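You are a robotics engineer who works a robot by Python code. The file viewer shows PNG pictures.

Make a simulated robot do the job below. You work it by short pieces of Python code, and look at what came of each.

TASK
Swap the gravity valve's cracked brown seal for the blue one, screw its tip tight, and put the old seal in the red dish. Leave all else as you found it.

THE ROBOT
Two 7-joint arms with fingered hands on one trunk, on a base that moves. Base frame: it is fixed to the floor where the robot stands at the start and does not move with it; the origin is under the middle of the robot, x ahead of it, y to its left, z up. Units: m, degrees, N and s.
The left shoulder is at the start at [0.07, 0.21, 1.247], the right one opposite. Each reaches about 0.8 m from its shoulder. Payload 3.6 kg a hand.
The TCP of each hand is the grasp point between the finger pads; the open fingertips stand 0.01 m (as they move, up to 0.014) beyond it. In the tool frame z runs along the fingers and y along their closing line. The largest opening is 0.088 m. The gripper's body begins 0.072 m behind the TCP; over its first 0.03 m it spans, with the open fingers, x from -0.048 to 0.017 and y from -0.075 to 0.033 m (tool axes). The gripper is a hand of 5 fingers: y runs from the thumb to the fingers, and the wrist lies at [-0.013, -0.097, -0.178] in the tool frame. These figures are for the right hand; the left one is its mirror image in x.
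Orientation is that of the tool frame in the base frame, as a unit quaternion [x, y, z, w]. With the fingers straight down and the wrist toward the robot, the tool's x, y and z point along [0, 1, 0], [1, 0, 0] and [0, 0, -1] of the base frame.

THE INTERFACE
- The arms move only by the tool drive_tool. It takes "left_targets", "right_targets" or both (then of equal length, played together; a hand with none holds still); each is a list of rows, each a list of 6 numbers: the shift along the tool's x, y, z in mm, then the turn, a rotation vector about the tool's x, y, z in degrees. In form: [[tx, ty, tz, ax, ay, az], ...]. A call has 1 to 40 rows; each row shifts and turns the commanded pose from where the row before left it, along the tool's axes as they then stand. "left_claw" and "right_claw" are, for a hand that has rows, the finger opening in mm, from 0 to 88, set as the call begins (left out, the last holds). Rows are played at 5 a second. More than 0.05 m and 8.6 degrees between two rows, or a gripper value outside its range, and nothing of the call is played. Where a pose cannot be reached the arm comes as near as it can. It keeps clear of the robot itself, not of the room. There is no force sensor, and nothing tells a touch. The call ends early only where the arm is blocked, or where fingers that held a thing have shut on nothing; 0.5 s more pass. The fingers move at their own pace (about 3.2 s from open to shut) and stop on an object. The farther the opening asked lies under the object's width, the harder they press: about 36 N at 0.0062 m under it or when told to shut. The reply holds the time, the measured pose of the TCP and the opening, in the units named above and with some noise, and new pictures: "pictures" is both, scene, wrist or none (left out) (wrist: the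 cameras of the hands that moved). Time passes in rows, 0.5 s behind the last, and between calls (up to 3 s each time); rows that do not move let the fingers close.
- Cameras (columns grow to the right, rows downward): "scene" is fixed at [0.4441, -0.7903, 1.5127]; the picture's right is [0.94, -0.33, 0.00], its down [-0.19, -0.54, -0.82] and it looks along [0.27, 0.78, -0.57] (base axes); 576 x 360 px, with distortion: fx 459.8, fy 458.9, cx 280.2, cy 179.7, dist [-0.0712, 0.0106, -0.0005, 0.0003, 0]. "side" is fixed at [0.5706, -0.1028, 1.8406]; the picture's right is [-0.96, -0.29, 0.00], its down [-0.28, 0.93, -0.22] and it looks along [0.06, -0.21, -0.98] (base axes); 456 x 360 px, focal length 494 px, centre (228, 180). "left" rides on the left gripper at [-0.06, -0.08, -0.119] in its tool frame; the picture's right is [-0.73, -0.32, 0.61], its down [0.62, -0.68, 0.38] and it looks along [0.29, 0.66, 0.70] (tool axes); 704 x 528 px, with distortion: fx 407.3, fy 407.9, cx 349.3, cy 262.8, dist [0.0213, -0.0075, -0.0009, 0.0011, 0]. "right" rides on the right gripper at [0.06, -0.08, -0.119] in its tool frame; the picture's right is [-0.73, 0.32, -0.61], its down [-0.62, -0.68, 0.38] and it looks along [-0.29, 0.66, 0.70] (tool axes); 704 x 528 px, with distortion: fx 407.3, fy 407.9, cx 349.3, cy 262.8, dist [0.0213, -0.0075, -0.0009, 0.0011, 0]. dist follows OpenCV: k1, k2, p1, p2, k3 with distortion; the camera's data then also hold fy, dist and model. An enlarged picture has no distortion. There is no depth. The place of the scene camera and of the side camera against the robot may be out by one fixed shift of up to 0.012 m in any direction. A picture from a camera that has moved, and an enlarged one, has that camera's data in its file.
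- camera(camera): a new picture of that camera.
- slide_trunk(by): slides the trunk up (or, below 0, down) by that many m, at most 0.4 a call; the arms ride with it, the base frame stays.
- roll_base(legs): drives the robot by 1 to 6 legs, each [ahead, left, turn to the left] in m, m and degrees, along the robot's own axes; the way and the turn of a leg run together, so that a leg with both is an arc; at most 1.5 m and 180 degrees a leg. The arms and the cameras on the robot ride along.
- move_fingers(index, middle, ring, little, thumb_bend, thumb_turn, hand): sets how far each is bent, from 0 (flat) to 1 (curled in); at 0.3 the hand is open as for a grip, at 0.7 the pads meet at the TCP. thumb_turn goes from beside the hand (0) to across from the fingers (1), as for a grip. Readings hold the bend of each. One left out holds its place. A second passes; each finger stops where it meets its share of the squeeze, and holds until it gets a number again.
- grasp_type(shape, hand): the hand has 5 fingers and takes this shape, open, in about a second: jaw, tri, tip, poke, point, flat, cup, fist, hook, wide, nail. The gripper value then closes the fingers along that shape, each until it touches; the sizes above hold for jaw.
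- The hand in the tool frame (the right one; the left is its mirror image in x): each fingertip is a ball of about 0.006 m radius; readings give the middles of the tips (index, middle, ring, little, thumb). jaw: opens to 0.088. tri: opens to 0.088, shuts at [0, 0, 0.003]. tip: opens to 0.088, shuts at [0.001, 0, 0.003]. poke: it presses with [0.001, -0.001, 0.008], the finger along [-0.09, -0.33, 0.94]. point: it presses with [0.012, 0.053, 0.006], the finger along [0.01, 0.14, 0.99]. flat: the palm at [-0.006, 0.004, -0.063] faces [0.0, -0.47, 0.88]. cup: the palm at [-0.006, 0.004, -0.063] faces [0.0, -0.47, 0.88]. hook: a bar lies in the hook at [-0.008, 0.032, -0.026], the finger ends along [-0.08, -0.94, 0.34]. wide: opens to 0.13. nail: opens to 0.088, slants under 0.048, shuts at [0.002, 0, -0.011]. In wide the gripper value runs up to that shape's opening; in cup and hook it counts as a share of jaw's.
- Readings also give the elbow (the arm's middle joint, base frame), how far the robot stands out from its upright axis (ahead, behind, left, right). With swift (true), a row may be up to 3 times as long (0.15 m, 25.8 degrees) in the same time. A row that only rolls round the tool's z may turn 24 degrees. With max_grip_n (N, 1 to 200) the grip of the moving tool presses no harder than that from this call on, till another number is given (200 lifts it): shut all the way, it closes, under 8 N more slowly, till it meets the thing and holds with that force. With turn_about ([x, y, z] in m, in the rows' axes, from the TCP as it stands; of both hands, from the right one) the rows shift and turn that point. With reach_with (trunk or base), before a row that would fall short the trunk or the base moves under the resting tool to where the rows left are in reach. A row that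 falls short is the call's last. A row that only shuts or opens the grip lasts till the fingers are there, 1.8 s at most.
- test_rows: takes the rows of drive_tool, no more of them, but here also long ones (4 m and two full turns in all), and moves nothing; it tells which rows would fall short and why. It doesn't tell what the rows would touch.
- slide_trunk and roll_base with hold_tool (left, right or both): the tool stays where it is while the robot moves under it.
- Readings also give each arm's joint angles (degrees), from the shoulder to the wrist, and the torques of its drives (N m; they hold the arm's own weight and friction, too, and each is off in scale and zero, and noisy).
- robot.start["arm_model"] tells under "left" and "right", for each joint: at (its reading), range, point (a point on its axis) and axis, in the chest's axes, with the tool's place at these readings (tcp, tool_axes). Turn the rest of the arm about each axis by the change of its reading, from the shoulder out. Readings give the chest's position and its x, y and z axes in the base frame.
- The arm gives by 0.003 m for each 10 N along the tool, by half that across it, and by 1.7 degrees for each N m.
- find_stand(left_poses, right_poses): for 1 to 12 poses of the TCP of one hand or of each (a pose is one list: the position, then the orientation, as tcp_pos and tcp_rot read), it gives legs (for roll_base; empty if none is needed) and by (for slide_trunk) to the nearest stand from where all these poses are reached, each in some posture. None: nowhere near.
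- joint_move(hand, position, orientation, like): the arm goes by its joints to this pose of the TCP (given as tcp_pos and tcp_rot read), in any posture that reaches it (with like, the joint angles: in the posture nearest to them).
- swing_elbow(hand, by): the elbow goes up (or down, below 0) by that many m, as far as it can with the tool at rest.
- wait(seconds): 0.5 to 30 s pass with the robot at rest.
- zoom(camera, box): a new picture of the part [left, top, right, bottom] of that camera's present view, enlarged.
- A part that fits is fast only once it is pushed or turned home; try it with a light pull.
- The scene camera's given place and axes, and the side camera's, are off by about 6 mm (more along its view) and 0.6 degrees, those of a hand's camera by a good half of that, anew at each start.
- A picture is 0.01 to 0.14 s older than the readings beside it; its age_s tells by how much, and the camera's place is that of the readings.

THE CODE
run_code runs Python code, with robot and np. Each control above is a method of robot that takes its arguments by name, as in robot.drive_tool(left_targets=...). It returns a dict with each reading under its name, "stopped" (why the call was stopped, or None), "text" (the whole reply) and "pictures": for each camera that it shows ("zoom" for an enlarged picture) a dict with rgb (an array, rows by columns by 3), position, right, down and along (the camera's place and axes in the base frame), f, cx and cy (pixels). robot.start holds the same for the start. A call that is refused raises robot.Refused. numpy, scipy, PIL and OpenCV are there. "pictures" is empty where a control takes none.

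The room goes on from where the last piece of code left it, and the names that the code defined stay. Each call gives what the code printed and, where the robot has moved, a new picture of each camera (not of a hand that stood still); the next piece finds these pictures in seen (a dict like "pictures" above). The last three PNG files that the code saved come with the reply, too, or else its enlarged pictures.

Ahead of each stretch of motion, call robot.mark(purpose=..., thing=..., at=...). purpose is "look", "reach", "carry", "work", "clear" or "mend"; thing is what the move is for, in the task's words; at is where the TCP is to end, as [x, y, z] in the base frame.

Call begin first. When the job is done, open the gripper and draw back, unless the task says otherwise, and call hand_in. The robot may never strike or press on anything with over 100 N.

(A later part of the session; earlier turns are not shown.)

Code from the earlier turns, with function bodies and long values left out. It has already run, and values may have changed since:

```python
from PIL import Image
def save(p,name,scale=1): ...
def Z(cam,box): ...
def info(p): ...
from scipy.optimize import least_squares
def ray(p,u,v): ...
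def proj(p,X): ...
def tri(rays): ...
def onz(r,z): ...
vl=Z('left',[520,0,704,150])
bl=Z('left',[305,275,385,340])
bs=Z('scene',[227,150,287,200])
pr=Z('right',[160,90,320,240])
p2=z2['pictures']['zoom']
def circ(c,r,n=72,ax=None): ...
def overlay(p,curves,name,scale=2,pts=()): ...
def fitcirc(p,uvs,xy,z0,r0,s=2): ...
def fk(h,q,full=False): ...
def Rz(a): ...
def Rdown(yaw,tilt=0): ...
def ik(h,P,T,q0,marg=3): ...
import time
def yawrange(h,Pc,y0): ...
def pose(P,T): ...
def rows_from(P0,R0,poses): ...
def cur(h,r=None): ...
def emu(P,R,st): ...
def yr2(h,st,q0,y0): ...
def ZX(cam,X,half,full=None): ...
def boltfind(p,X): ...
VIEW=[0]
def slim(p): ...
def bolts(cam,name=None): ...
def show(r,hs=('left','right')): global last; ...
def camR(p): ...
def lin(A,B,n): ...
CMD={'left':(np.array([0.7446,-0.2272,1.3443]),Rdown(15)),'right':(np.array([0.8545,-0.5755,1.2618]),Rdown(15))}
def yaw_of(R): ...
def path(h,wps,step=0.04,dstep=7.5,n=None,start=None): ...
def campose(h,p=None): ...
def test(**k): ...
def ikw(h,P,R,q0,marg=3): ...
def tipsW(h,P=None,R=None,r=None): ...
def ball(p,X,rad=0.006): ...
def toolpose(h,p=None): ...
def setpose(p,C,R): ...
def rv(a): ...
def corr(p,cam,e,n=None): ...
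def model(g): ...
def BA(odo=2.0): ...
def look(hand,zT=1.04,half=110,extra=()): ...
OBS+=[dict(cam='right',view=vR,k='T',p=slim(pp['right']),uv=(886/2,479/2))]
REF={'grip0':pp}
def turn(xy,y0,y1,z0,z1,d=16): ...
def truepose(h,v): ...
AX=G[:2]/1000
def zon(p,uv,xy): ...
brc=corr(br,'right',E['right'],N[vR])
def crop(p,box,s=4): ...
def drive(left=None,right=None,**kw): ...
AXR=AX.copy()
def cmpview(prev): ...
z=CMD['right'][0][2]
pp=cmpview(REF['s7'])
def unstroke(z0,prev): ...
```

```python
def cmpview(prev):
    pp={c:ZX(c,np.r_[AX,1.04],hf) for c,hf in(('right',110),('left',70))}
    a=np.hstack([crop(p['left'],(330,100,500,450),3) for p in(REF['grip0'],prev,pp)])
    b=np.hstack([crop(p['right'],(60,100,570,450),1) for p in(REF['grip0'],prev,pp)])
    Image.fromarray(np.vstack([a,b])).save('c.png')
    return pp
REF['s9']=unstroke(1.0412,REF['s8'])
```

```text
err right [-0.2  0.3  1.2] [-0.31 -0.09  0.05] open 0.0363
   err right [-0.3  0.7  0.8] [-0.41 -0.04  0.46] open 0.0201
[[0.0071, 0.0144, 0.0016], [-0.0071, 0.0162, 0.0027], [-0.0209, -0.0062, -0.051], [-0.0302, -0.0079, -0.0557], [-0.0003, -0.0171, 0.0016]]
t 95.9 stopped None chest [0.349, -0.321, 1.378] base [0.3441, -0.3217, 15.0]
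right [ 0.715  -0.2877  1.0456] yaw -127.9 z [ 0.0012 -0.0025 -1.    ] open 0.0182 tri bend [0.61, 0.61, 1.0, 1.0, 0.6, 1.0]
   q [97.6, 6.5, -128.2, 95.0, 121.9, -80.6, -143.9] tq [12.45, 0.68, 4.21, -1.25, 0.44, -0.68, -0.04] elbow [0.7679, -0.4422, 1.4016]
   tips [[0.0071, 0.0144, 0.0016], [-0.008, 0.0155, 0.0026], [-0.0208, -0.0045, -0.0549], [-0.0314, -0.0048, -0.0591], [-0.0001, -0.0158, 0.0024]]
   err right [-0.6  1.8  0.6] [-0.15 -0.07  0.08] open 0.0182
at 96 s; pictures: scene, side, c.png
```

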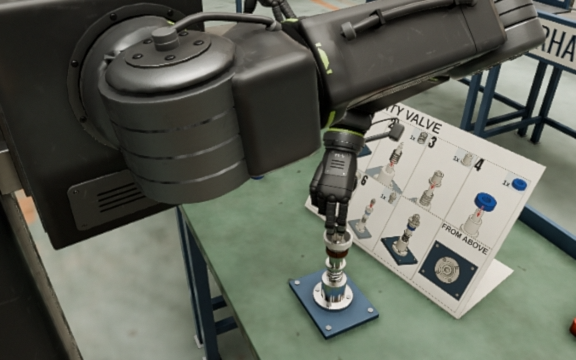

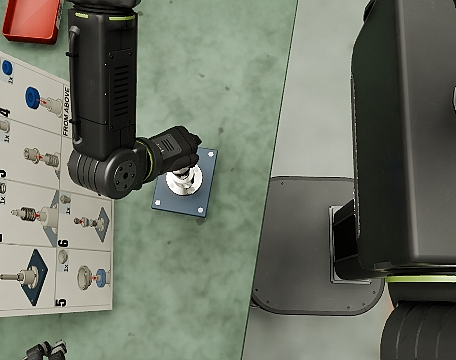

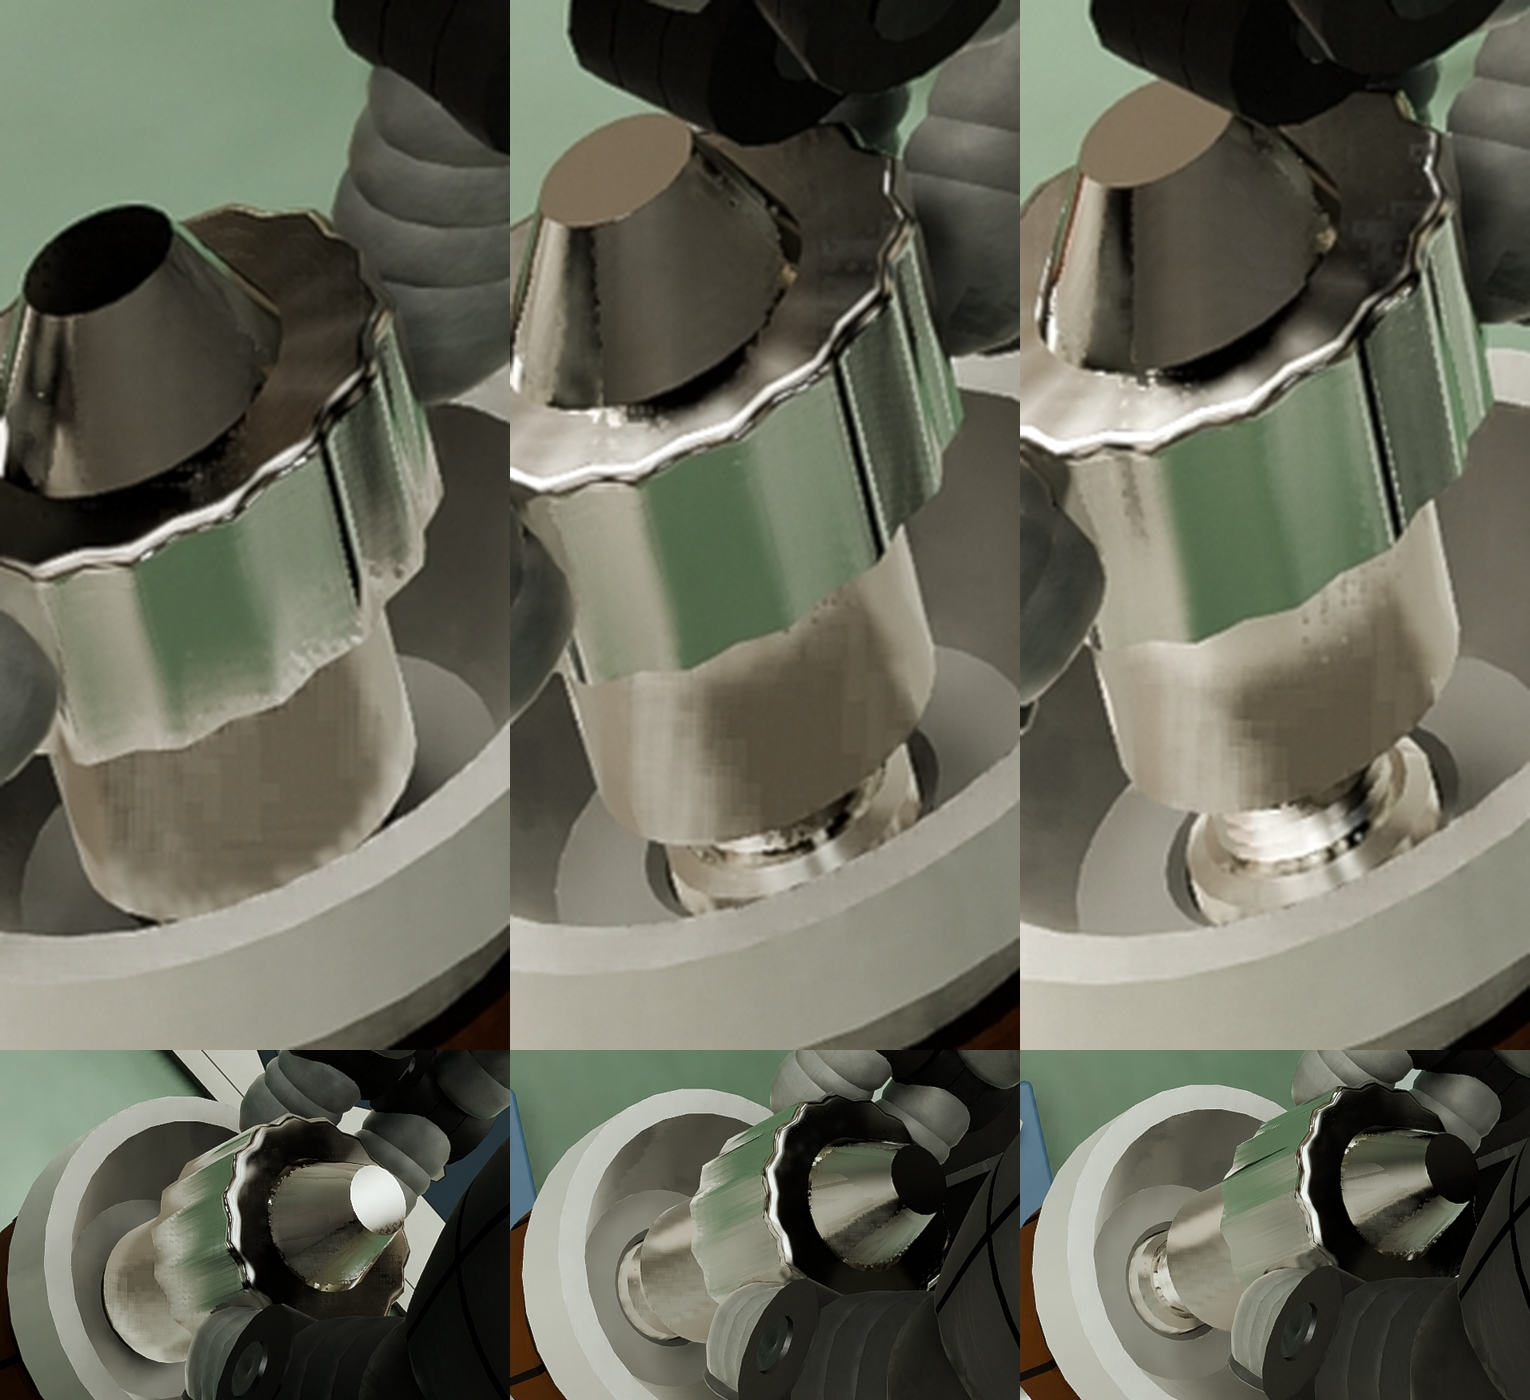

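```python
t1=bolts('right');vFree=VIEW[0];t2=bolts('left');REF['free_cmd']=CMD['right']
robot.mark(purpose='carry',thing="the valve's tip",at=[0.818,-0.485,1.06])
z=CMD['right'][0][2]
up=[(np.r_[AXR,z+d],Rdown(232)) for d in(0.002,0.006,0.012,0.020)]
Rp=up+path('right',[(np.r_[AXR+[0.004,-0.008],z+0.036],Rdown(220)),([0.77,-0.39,1.08],Rdown(158)),([0.818,-0.485,1.06],Rdown(97))],start=up[-1],dstep=8.3)
print(len(Rp))
r=drive(right=Rp)
pp={c:ZX(c,np.r_[AX,1.005],hf) for c,hf in(('right',70),('left',70),('side',38))}
for c,n in zip(pp,'abc'):
    if pp[c]: save(pp[c],n+'.png',2)
```

```text
right 13 B area 0.91 [ 0.6631 -0.236   0.872 ]
right 13 C area 0.92 [ 0.6759 -0.3518  0.872 ]
right 13 D area 0.92 [ 0.7618 -0.3423  0.872 ]
left 14 A area 0.95 [ 0.7469 -0.2262  0.872 ]
left 14 B area 0.94 [ 0.6601 -0.2361  0.872 ]
left 14 C area 0.94 [ 0.6734 -0.3528  0.872 ]
left 14 D area 0.91 [ 0.7603 -0.343   0.872 ]
22
t 101.0 stopped None chest [0.3483, -0.3224, 1.3769] base [0.3441, -0.3217, 15.0]
right [ 0.817  -0.4864  1.0598] yaw 97.3 z [ 0.0024 -0.0059 -1.    ] open 0.0182 tri bend [0.61, 0.61, 1.0, 1.0, 0.6, 1.0]
   q [95.9, 74.1, -122.7, 107.4, 122.4, -44.3, -72.0] tq [7.88, -0.14, 5.45, -0.66, 0.3, 0.0, -0.05] elbow [0.6469, -0.7594, 1.3741]
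   tips [[0.0071, 0.0144, 0.0016], [-0.008, 0.0155, 0.0026], [-0.0208, -0.0045, -0.0549], [-0.0314, -0.0048, -0.0591], [-0.0001, -0.0158, 0.0024]]
   err right [-1.  -1.4 -0.2] [-0.34 -0.14  0.34] open 0.0182
at 101 s; pictures: scene, right, side, a.png, b.png, c.png
```

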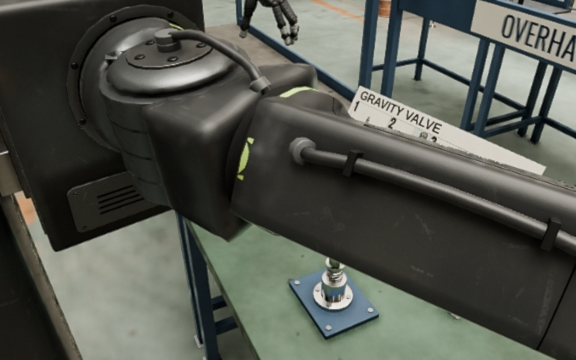

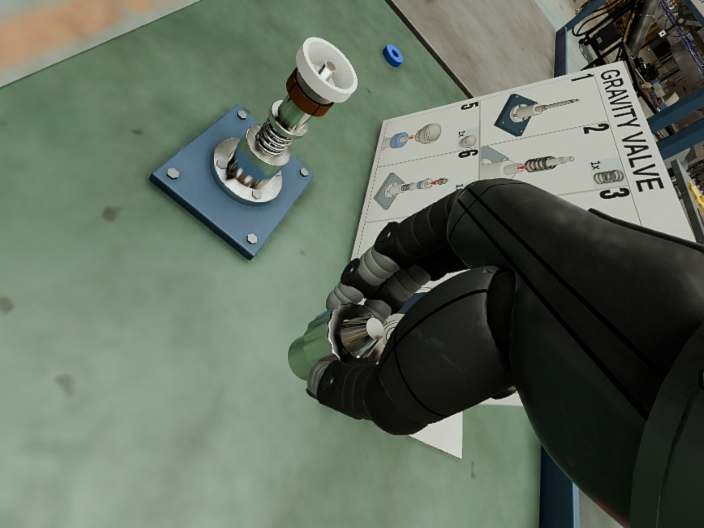

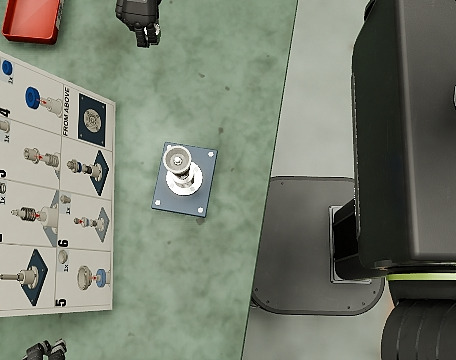

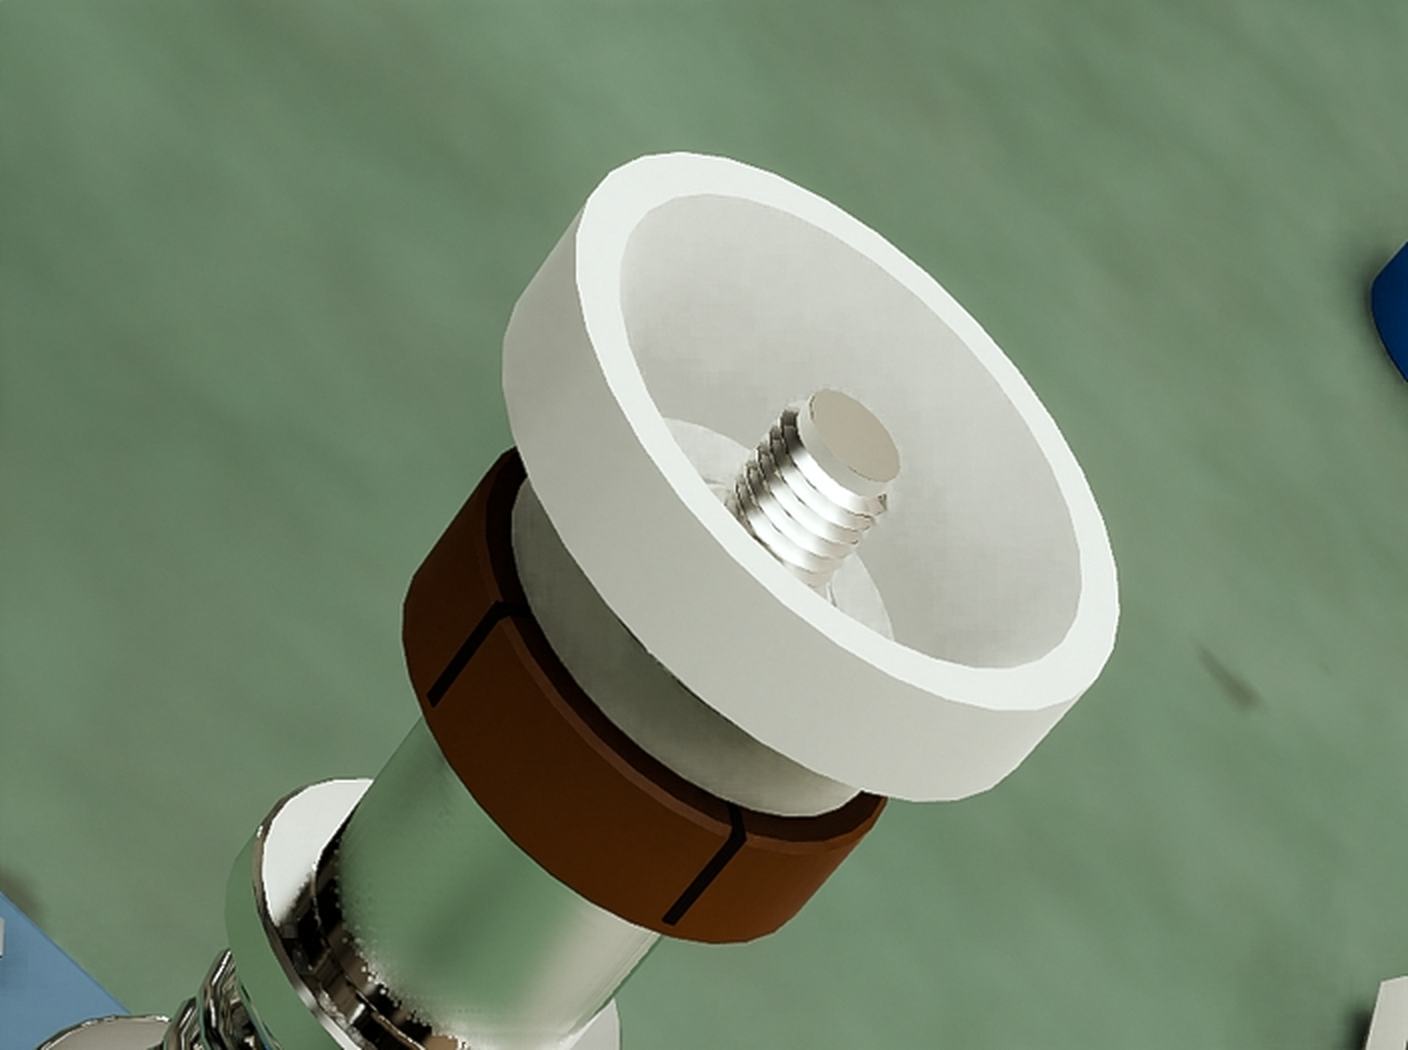

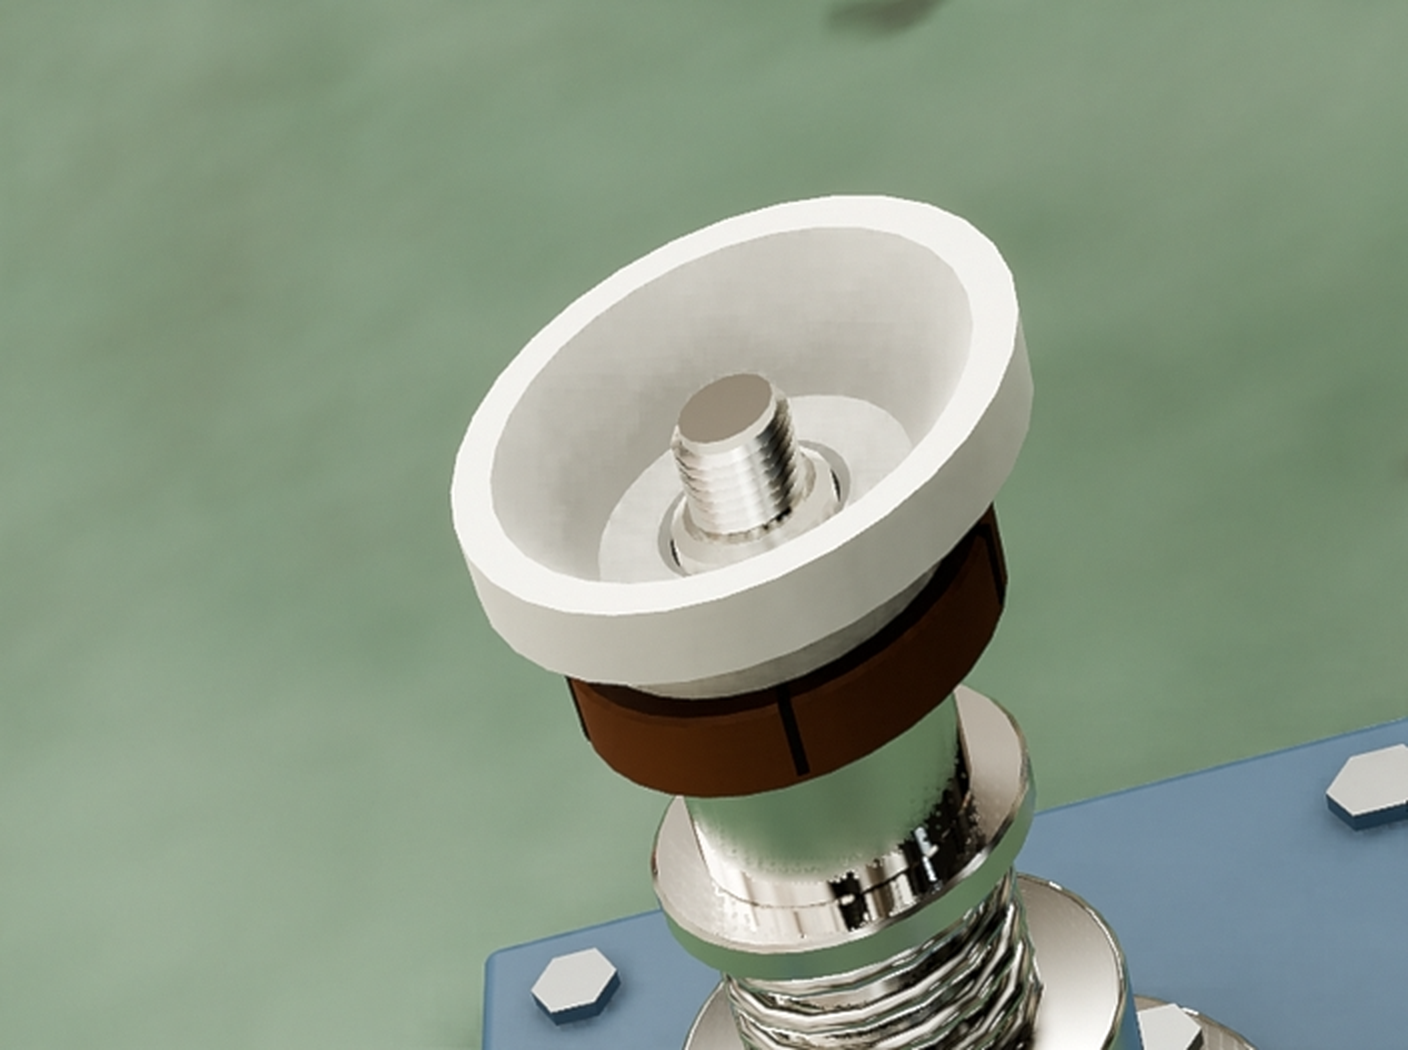

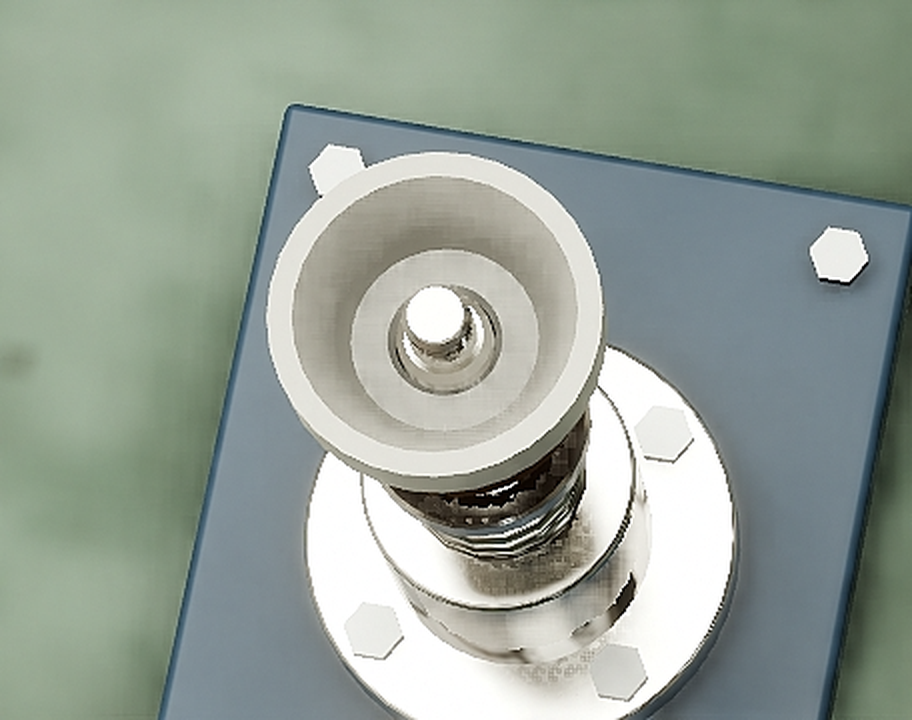

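```python
REF['open']=pp
t1=bolts('right');vR=VIEW[0];t2=bolts('left');vL=VIEW[0]
OBS+=[dict(cam='right',view=vR,k='S',p=slim(pp['right']),uv=(855/2,436/2)),dict(cam='left',view=vL,k='S',p=slim(pp['left']),uv=(725/2,408.5/2)),dict(cam='side',view=2,k='S',p=slim(pp['side']),uv=(436/2,314/2))]
t0=time.time();G,E,N=BA();AX=G[:2]/1000;print(time.time()-t0)
pc=corr(pp['right'],'right',E['right'],N[vR]);pl=corr(pp['left'],'left',E['left'],N[vL]);pt=corr(pp['side'],'side',E['side'])
print('cup top',fitcirc(pc,[(680,152),(608,175),(576,250),(600,370),(680,510),(800,630),(900,690),(1000,710),(1100,675),(1119,600),(1075,455),(960,295),(800,183)],AX,1.02,.024))
print('cup rim bot',fitcirc(pc,[(503,370),(520,460),(570,560),(650,653),(750,738),(860,792),(930,802)],AX,1.01,.024))
print('cup bot',fitcirc(pc,[(512,520),(545,610),(640,725),(740,800),(810,816)],AX,1.0,.016))
print('seal bot',fitcirc(pc,[(403,630),(430,720),(490,810),(580,892),(660,934),(720,944)],AX,.985,.019))
print('cup floor',fitcirc(pl,[(599,560),(620,497),(660,455),(830,395),(885,408)],AX,1.0,.014))
print('cup hole chamfer',fitcirc(pl,[(658,540),(670,505),(670,568),(815,441),(848,470)],AX,1.0,.008))
print('blue',tri([ray(corr(bl,'left',E['left'],N[3]),685/2,511/2),ray(corr(bs,'scene',E['scene']),571/2,313/2),ray(brc,718/2,560/2)]))
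print('plate bottom',tri([ray(corr(vl,'left',E['left'],N[3]),643/2,1040/2),ray(corr(pr,'right',E['right'],N[4]),203/2,484/2),ray(corr(p2,'scene',E['scene']),167,200)]),tri([ray(corr(vl,'left',E['left'],N[3]),1359/2,384/2),ray(corr(pr,'right',E['right'],N[4]),934/2,985/2),ray(corr(p2,'scene',E['scene']),263,342)]))
P,R=truepose('left',vL);print(P,yaw_of(R),R[:,2],CMD['left'][0])
for y in (-45,-35,-20,0):
    a=path('left',[([0.712,-0.22,1.10],Rdown(y)),(np.r_[AX,1.05],Rdown(y))])
    b=[(np.r_[AX,0.995],Rdown(y)),(np.r_[AX,1.06],Rdown(y))]
    b+=lin(b[-1],([0.68,-0.06,0.93],Rdown(0)),6)+[(np.array([0.68,-0.06,0.88]),Rdown(0))]
    b+=lin(b[-1],([0.63,-0.15,0.868],Rdown(-15)),3)
    b+=lin(b[-1],([0.71,0.16,0.868],Rdown(30)),6)
    print(y,test(left=a+b))
```

```text
right 15 A area 0.91 [ 0.7561 -0.2227  0.872 ]
right 15 B area 0.89 [ 0.6702 -0.2325  0.872 ]
right 15 C area 0.89 [ 0.6828 -0.3486  0.872 ]
right 15 D area 0.92 [ 0.7687 -0.3388  0.872 ]
left 16 A area 0.95 [ 0.7488 -0.2266  0.872 ]
left 16 B area 0.96 [ 0.6618 -0.2365  0.872 ]
left 16 C area 0.93 [ 0.6752 -0.3536  0.872 ]
left 16 D area 0.95 [ 0.7621 -0.3437  0.872 ]
g [ 715.6672 -289.5431    6.4717   43.1121   58.1558  874.5375 1053.7066 1019.2744] sd [0.3657 0.3593 0.0956 0.0933 0.1221 0.9002 0.746  0.7756] cost 44.15066451612252 dof 139 odo [-0.58   -0.2581  0.0234]
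scene [ -0.67  -0.9  -11.81   0.39  -0.12   0.3 ]
side [ 1.35  5.01 -0.57  0.08  0.    0.39]
left [-0.51 -1.06  9.33  0.11  0.09 -0.06]
right [-0.38 -0.82 -3.4   0.16 -0.29  0.02]
3 [-0.43  0.03 -0.19  0.    0.03 -0.  ]
4 [ 0.31 -0.09  0.4  -0.03  0.    0.  ]
5 [ 0.39  0.24 -0.1  -0.03  0.02  0.01]
6 [ 0.61 -0.17 -0.15 -0.01 -0.02 -0.04]
7 [-0.05 -0.37 -0.03  0.03  0.07 -0.  ]
8 [-0.81  0.4   0.42  0.16  0.01  0.06]
9 [ 0.5   0.59 -0.17  0.04 -0.04 -0.06]
10 [ 0.08  0.3  -0.31  0.05  0.01  0.02]
11 [-0.66 -0.47  0.21 -0.04  0.02 -0.01]
12 [ 0.18 -0.55 -0.17 -0.01 -0.05 -0.05]
13 [-0.63  0.21  0.16  0.02  0.04  0.01]
14 [ 0.66  0.21  0.49 -0.08 -0.06  0.02]
15 [ 0.32 -0.22 -0.55 -0.02  0.02  0.07]
16 [-0.35 -0.08 -0.14 -0.04  0.   -0.01]
4.366749286651611
cup top (array([1.0197, 0.0245]), array([-0.24, -0.37, -0.49, -0.31,  0.42,  0.72,  0.47, -0.53, -0.36, -0.34, -0.04,  0.91,  0.16]))
cup rim bot (array([1.0093, 0.0238]), array([-0.03,  0.  ,  0.19, -0.2 ,  0.02,  0.05, -0.03]))
cup bot (array([1.0007, 0.0183]), array([-0.22, -0.2 , -0.29,  0.59,  0.12]))
seal bot (array([0.9866, 0.0192]), array([-0.06, -0.22, -0.15,  0.11,  0.26,  0.05]))
cup floor (array([1.0054, 0.0137]), array([-0.05,  0.09,  0.06, -0.18,  0.08]))
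cup hole chamfer (array([1.0053, 0.0083]), array([-0.01, -0.01,  0.04,  0.04, -0.06]))
blue (array([0.7062, 0.1592, 0.8719]), [array([0.3, 0.2, 0.3]), array([-0.2, -0.4, -0.6]), array([-0.1,  0.2,  0.3])])
plate bottom (array([ 0.6548, -0.227 ,  0.8593]), [array([0.6, 0. , 0.4]), array([0.2, 0.5, 0.3]), array([-0.8, -0.5, -0.7])]) (array([ 0.6697, -0.3642,  0.8611]), [array([-0.2,  0.2, -0.3]), array([ 0.2, -0.3,  0.2]), array([0. , 0.1, 0.1])])
[0.7057 0.048  1.2509] -44.771989912428175 [-0.0022  0.001  -1.    ] [0.7  0.05 1.25]
-45 every row is in reach
-35 every row is in reach
-20 every row is in reach
0 every row is in reach
at 101 s; pictures: scene, side, 311_zoom.png, 312_zoom.png, 313_zoom.png
```

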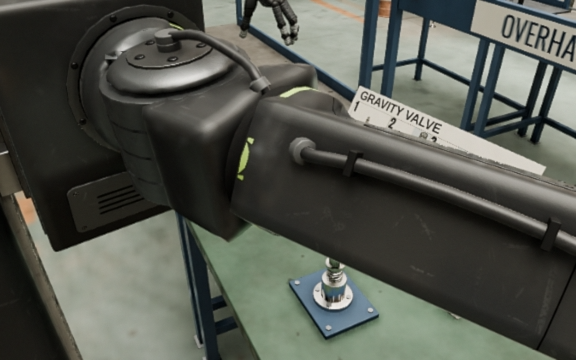

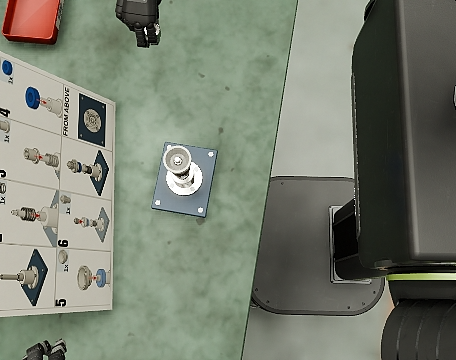

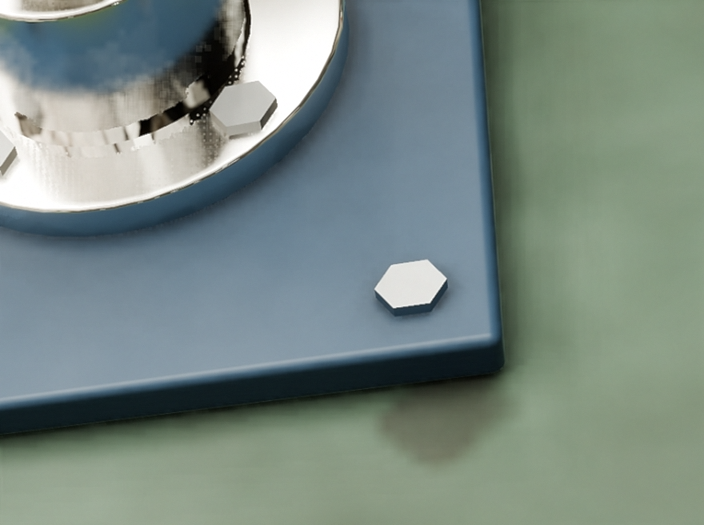

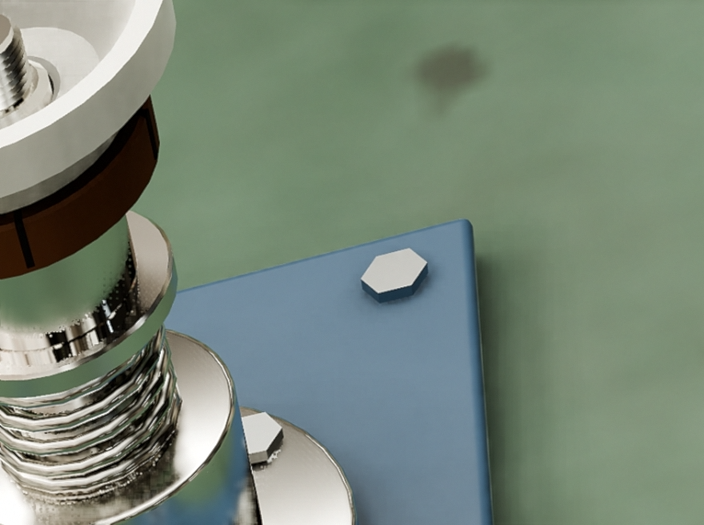

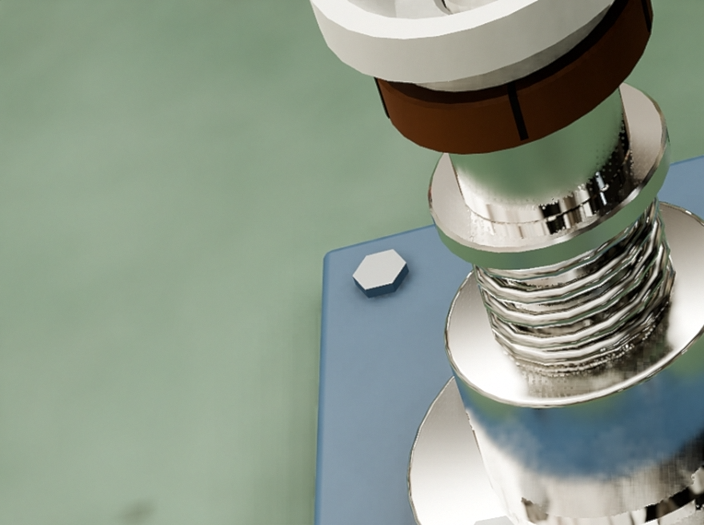

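```python
print(cur('left')[0])
CMD['left']=((truepose('left',vL)[0]+cur('left')[0])/2,truepose('left',vL)[1])
YL=-25
robot.mark(purpose='reach',thing="the valve's white cup",at=[float(AX[0]),float(AX[1]),1.017])
robot.grasp_type(shape='tri',hand='left')
Lp=path('left',[([0.714,-0.23,1.10],Rdown(YL-3)),(np.r_[AX,1.045],Rdown(YL))],step=0.042)
r=drive(left=Lp,left_claw=64)
def pnp(cam,extra=(),pr=True):
    """true pose of a hand from the bolts (and extra sightings [(picture,uv,X)]) with the fitted mount"""
    n0=len(OBS)
    import io,contextlib
    with contextlib.redirect_stdout(io.StringIO()): bolts(cam)
    M=model(G);ob=[(o['p'],o['uv'],M[o['k']]) for o in OBS[n0:]]+list(extra)
    def f(n):
        out=[]
        for p,uv,X in ob:
            q=corr(p,cam,E[cam],n);o,d=ray(q,*uv);w=X-o;w-=d*(w@d);out+=[1000*w@q['right']/0.12,1000*w@q['down']/0.12]
        return np.r_[out,n/np.array([.9,.9,.9,.12,.12,.12])]
    o=least_squares(f,np.zeros(6));N[VIEW[0]]=o.x;NN[cam]=o.x
    P,R=toolpose(cam);P=P+o.x[:3]/1000;R=rv(o.x[3:])@R
    if pr: print('pnp',cam,VIEW[0],[o_['k'] for o_ in OBS[n0:]],'cost %.1f'%(2*o.cost),P,'yaw %.2f'%yaw_of(R),R[:,2],'minus cmd',np.round(1000*(P-CMD[cam][0]),1))
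    return P,R
NN={}
def look2(X,hl=110,hr=70,hs=38,curves=(),side=True):
    out={}
    for c,hf,n in (('left',hl,'a.png'),('right',hr,'b.png'),('side',hs,'c.png')):
        if c=='side' and not side: continue
        p=ZX(c,X,hf)
        if p is None: continue
        out[c+'_raw']=p;out[c]=corr(p,c,E[c],NN.get(c));overlay(out[c],list(curves),n)
    return out
PL,RL=pnp('left');PR,RR=pnp('right')
ST=model(G)['S']
pp=look2(np.r_[AX,1.025],curves=[circ(ST,0.004)])
```

```text
[0.7043 0.0482 1.2518]
t 105.4 stopped None chest [0.3506, -0.3243, 1.3768] base [0.3441, -0.3217, 15.0]
left [ 0.7142 -0.2893  1.0444] yaw -25.0 z [-0.0011  0.0017 -1.    ] open 0.0638 tri bend [0.41, 0.41, 0.95, 0.96, 0.42, 0.99]
   q [82.1, 17.5, -114.7, 123.1, 28.8, -64.5, 85.8] tq [12.2, 0.22, 4.48, 2.39, -0.35, -0.1, 0.07] elbow [0.6271, 0.0377, 1.3244]
   tips [[-0.0071, 0.0388, 0.0042], [0.0061, 0.0385, 0.0029], [0.0212, -0.0066, -0.0452], [0.0309, -0.0069, -0.0517], [0.0, -0.0394, 0.0018]]
   err left [-1.5  0.2 -0.6] [ 0.1   0.06 -0.  ] open 0.0638
pnp left 17 ['A', 'C', 'D'] cost 3685.1 [ 0.7093 -0.284   1.0438] yaw -21.48 [ 0.0018 -0.0328 -0.9995] minus cmd [-6.4  5.5 -1.2]
pnp right 18 ['A', 'B', 'C', 'D'] cost 2.4 [ 0.8178 -0.4879  1.0607] yaw 97.36 [-0.0002 -0.003  -1.    ] minus cmd [-0.2 -2.9  0.7]
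at 105 s; pictures: scene, left, side, a.png, b.png, c.png
```

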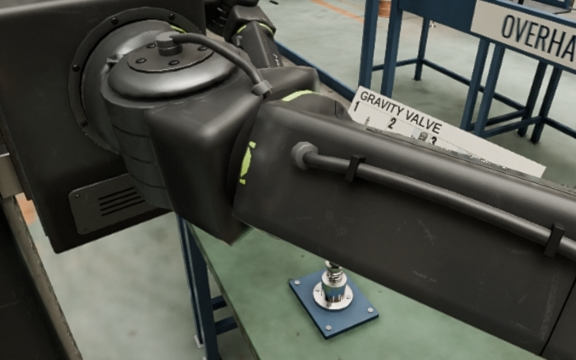

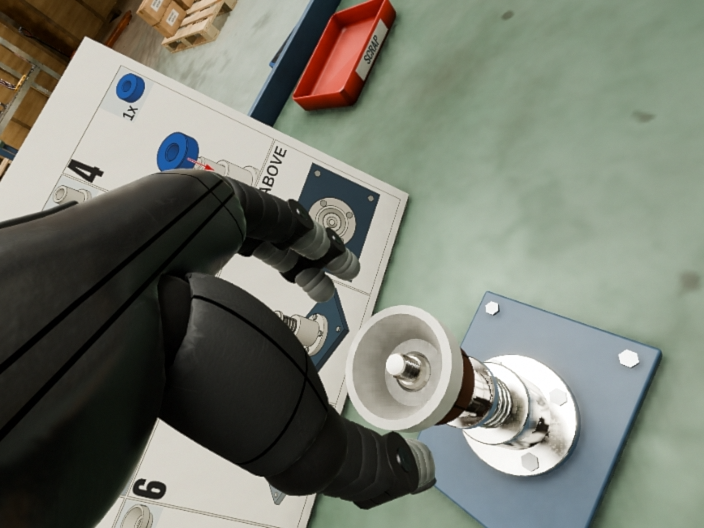

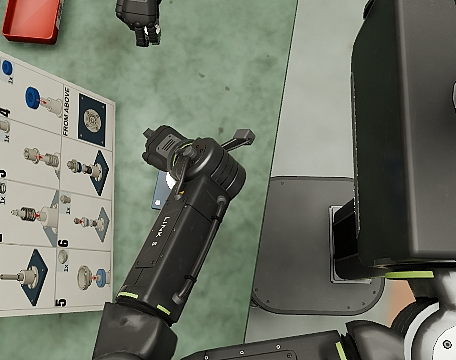

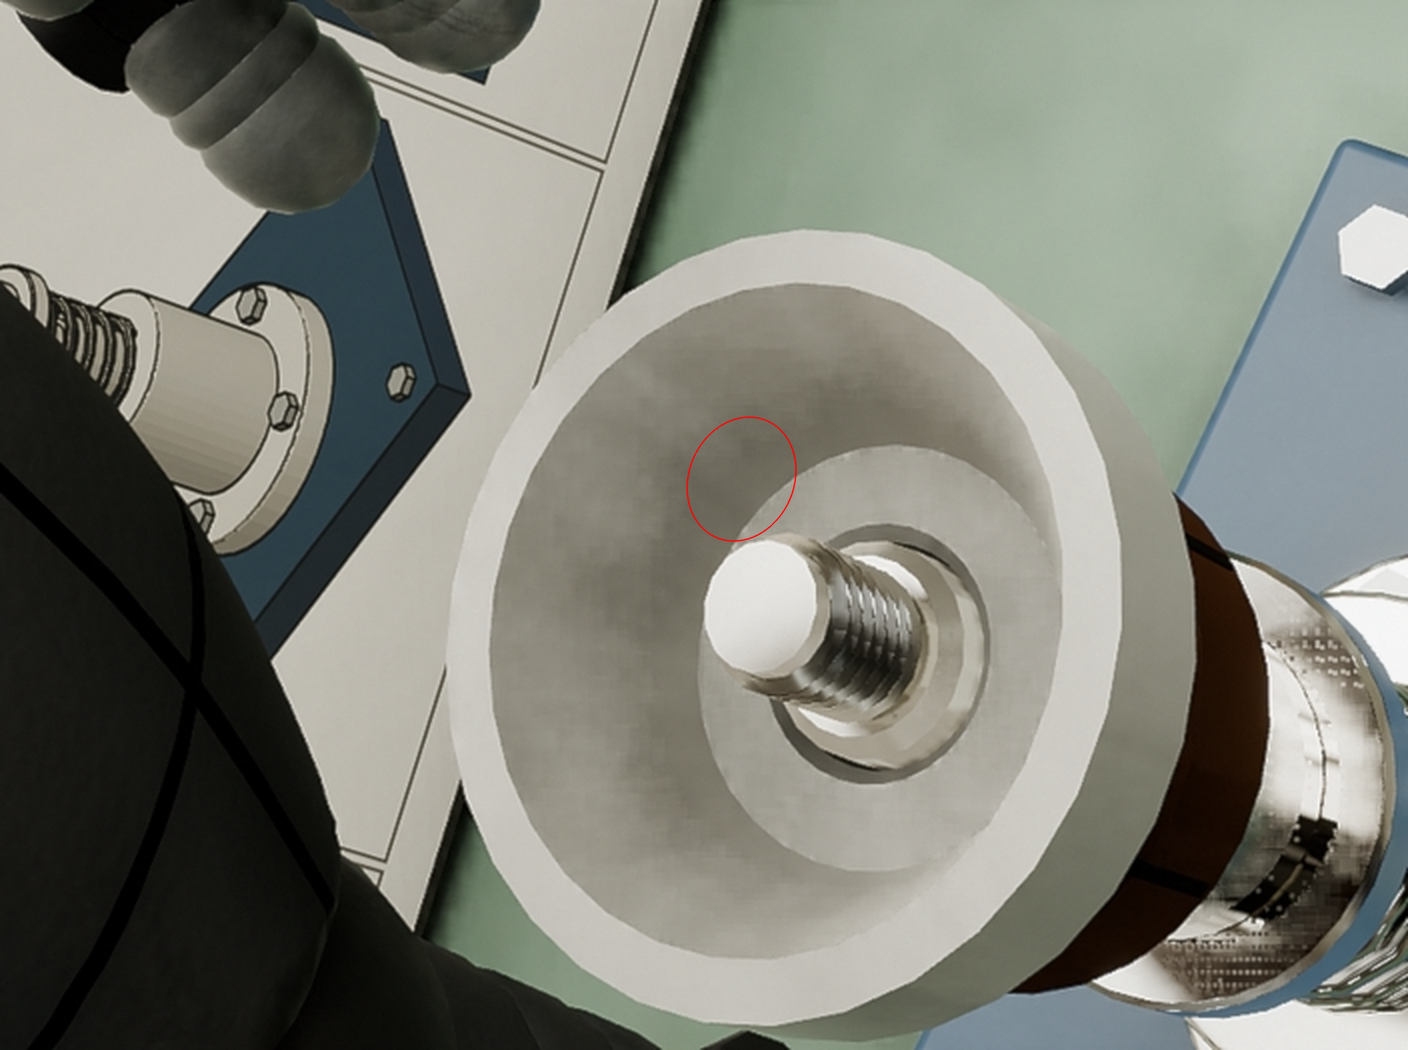

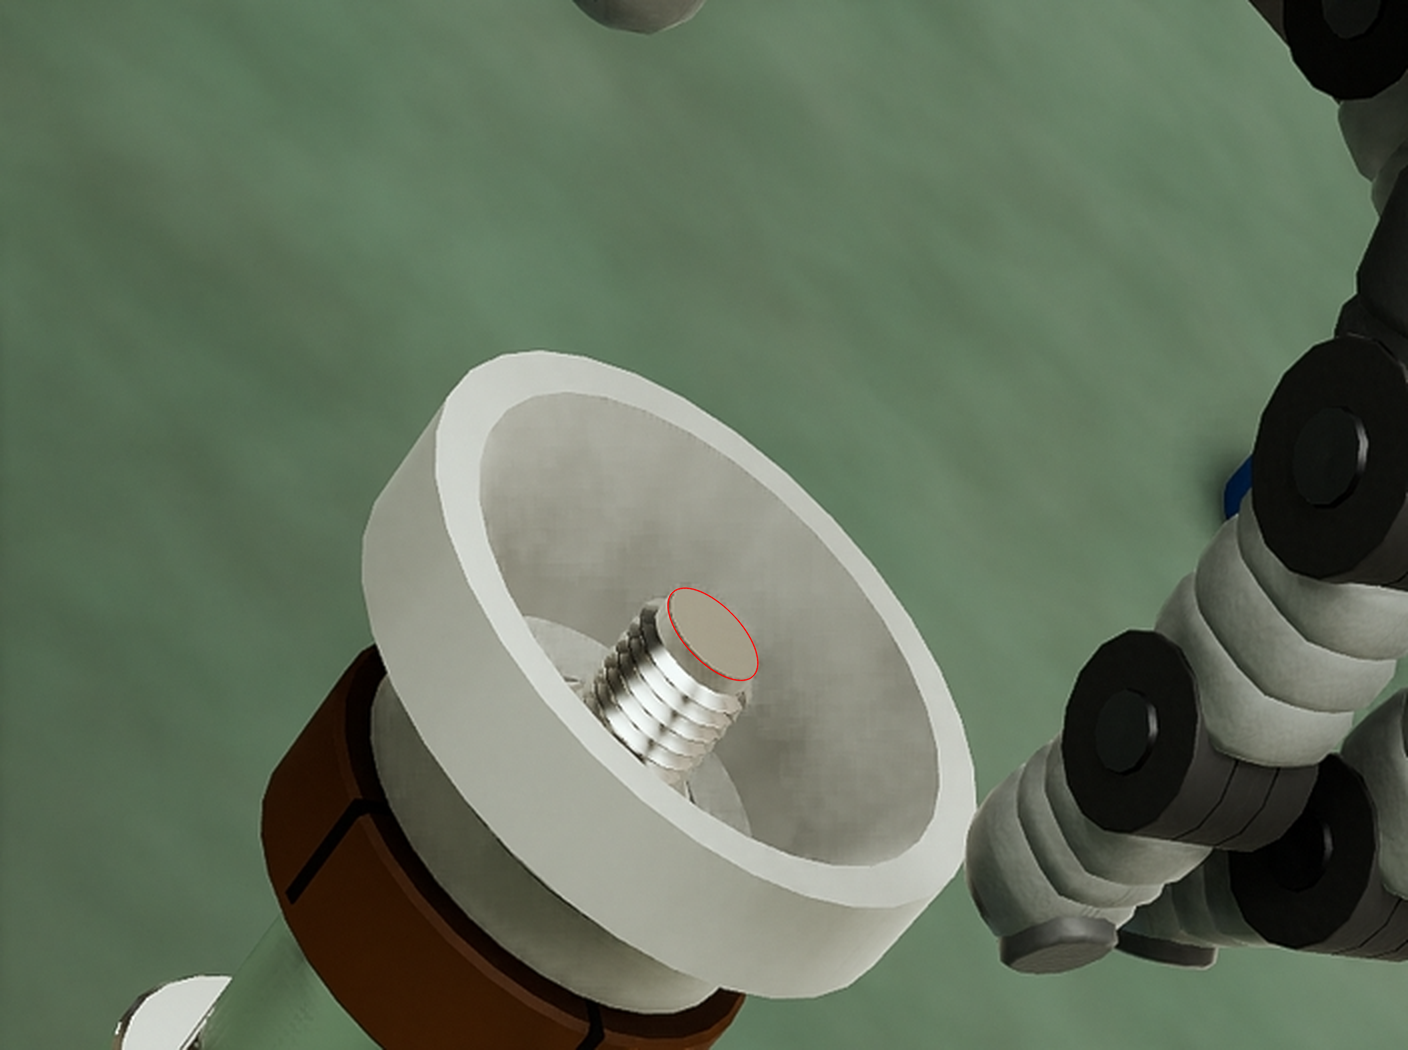

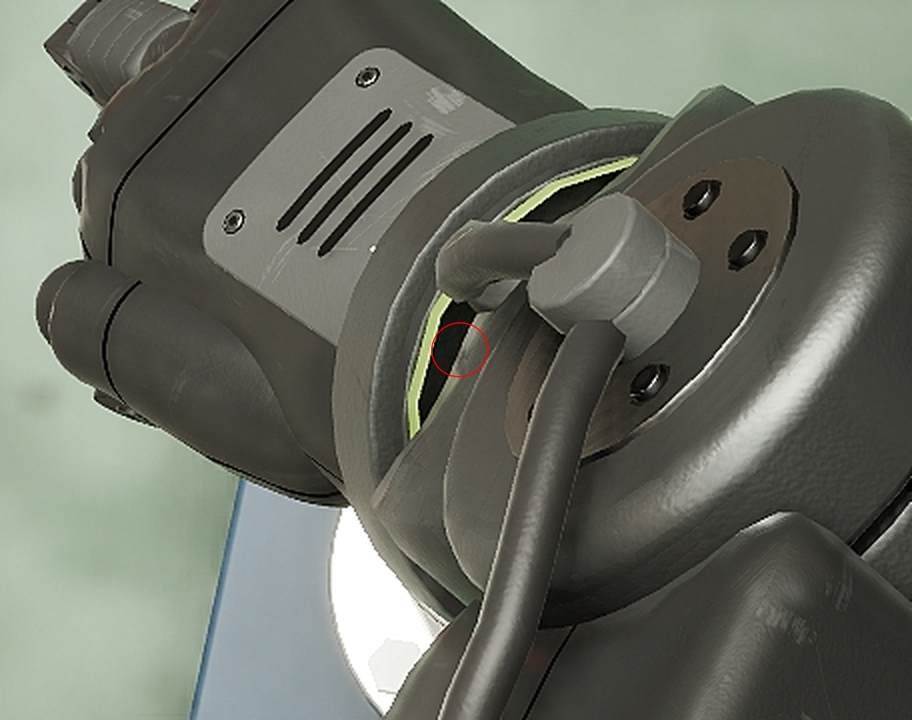

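```python
OBS=[o for o in OBS if not(o['view']==17 and o['k']=='A')]
OBS.append(dict(cam='left',view=17,k='S',p=slim(pp['left_raw']),uv=(761/2,607/2)))
G,E,N=BA();AX=G[:2]/1000;ST=model(G)['S']
P,R=truepose('left',17);print(P,yaw_of(R),R[:,2])
def pnp(cam,extra=(),pr=True):
    n0=len(OBS)
    import io,contextlib
    with contextlib.redirect_stdout(io.StringIO()): bolts(cam)
    M=model(G)
    def ok(o):
        a,d=ray(corr(o['p'],cam,E[cam]),*o['uv']);w=M[o['k']]-a;return np.linalg.norm(w-d*(w@d))<0.004
    OBS[n0:]=[o for o in OBS[n0:] if ok(o)]
    ob=[(o['p'],o['uv'],M[o['k']]) for o in OBS[n0:]]+list(extra)
    def f(n):
        out=[]
        for p,uv,X in ob:
            q=corr(p,cam,E[cam],n);o,d=ray(q,*uv);w=X-o;w-=d*(w@d);out+=[1000*w@q['right']/0.12,1000*w@q['down']/0.12]
        return np.r_[out,n/np.array([.9,.9,.9,.12,.12,.12])]
    o=least_squares(f,np.zeros(6));N[VIEW[0]]=o.x;NN[cam]=o.x
    P,R=toolpose(cam);P=P+o.x[:3]/1000;R=rv(o.x[3:])@R
    if pr: print('pnp',cam,VIEW[0],[o_['k'] for o_ in OBS[n0:]],'cost %.1f'%(2*o.cost),P,'yaw %.2f'%yaw_of(R),R[:,2],'minus cmd',np.round(1000*(P-CMD[cam][0]),1))
    return P,R
NN['left']=N[17];NN['right']=N[18]
tw=tipsW('left',P,R)[[0,1,4]];print(tw)
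for c,hf,n in(('left',180,'a.png'),('right',90,'b.png')):
    p=corr(ZX(c,np.r_[AX,1.035],hf),c,E[c],NN[c]);overlay(p,[ball(p,X) for X in tw]+[circ(ST,0.004)],n)
```

```text
g [ 715.7385 -289.4517    6.4898   43.0451   58.0697  875.0056 1053.8852 1019.4946] sd [0.3524 0.3449 0.086  0.0748 0.0969 0.8308 0.7324 0.753 ] cost 47.83976295822006 dof 153 odo [-0.2074 -0.2547  0.0262]
scene [ -0.33  -0.92 -10.76   0.39  -0.14   0.29]
side [ 1.22  4.98  0.44  0.08 -0.    0.37]
left [-0.17 -1.15  9.9   0.11  0.09 -0.08]
right [-0.32 -0.85 -3.28  0.17 -0.31 -0.  ]
3 [-0.5  -0.01 -0.08 -0.01  0.03 -0.01]
4 [ 0.46 -0.04  0.32 -0.03 -0.01 -0.  ]
5 [ 0.18  0.37 -0.09 -0.01  0.04  0.01]
6 [ 0.72 -0.12 -0.13  0.   -0.03 -0.05]
7 [-0.05 -0.43  0.18  0.03  0.07  0.  ]
8 [-0.71  0.43  0.5   0.16 -0.    0.06]
9 [ 0.5   0.71 -0.09  0.04 -0.04 -0.06]
10 [ 0.11  0.27 -0.23  0.05  0.01  0.02]
11 [-0.53 -0.39  0.28 -0.03  0.01 -0.01]
12 [ 0.21 -0.59 -0.09 -0.02 -0.05 -0.04]
13 [-0.64  0.31  0.22  0.02  0.04 -0.  ]
14 [ 0.68  0.17  0.57 -0.09 -0.07  0.02]
15 [ 0.37  0.18 -0.54  0.    0.02  0.06]
16 [-0.35 -0.13  0.03 -0.04 -0.   -0.01]
17 [ 0.02 -0.1  -0.79 -0.01  0.02  0.  ]
18 [-0.36 -0.6  -0.14 -0.05  0.01  0.06]
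[ 0.7157 -0.2898  1.0448] -24.898028334675086 [ 0.0011  0.0025 -1.    ]
[[ 0.7479 -0.3126  1.0406]
 [ 0.7532 -0.3005  1.0419]
 [ 0.68   -0.2733  1.043 ]]
at 105 s; pictures: a.png, b.png
```

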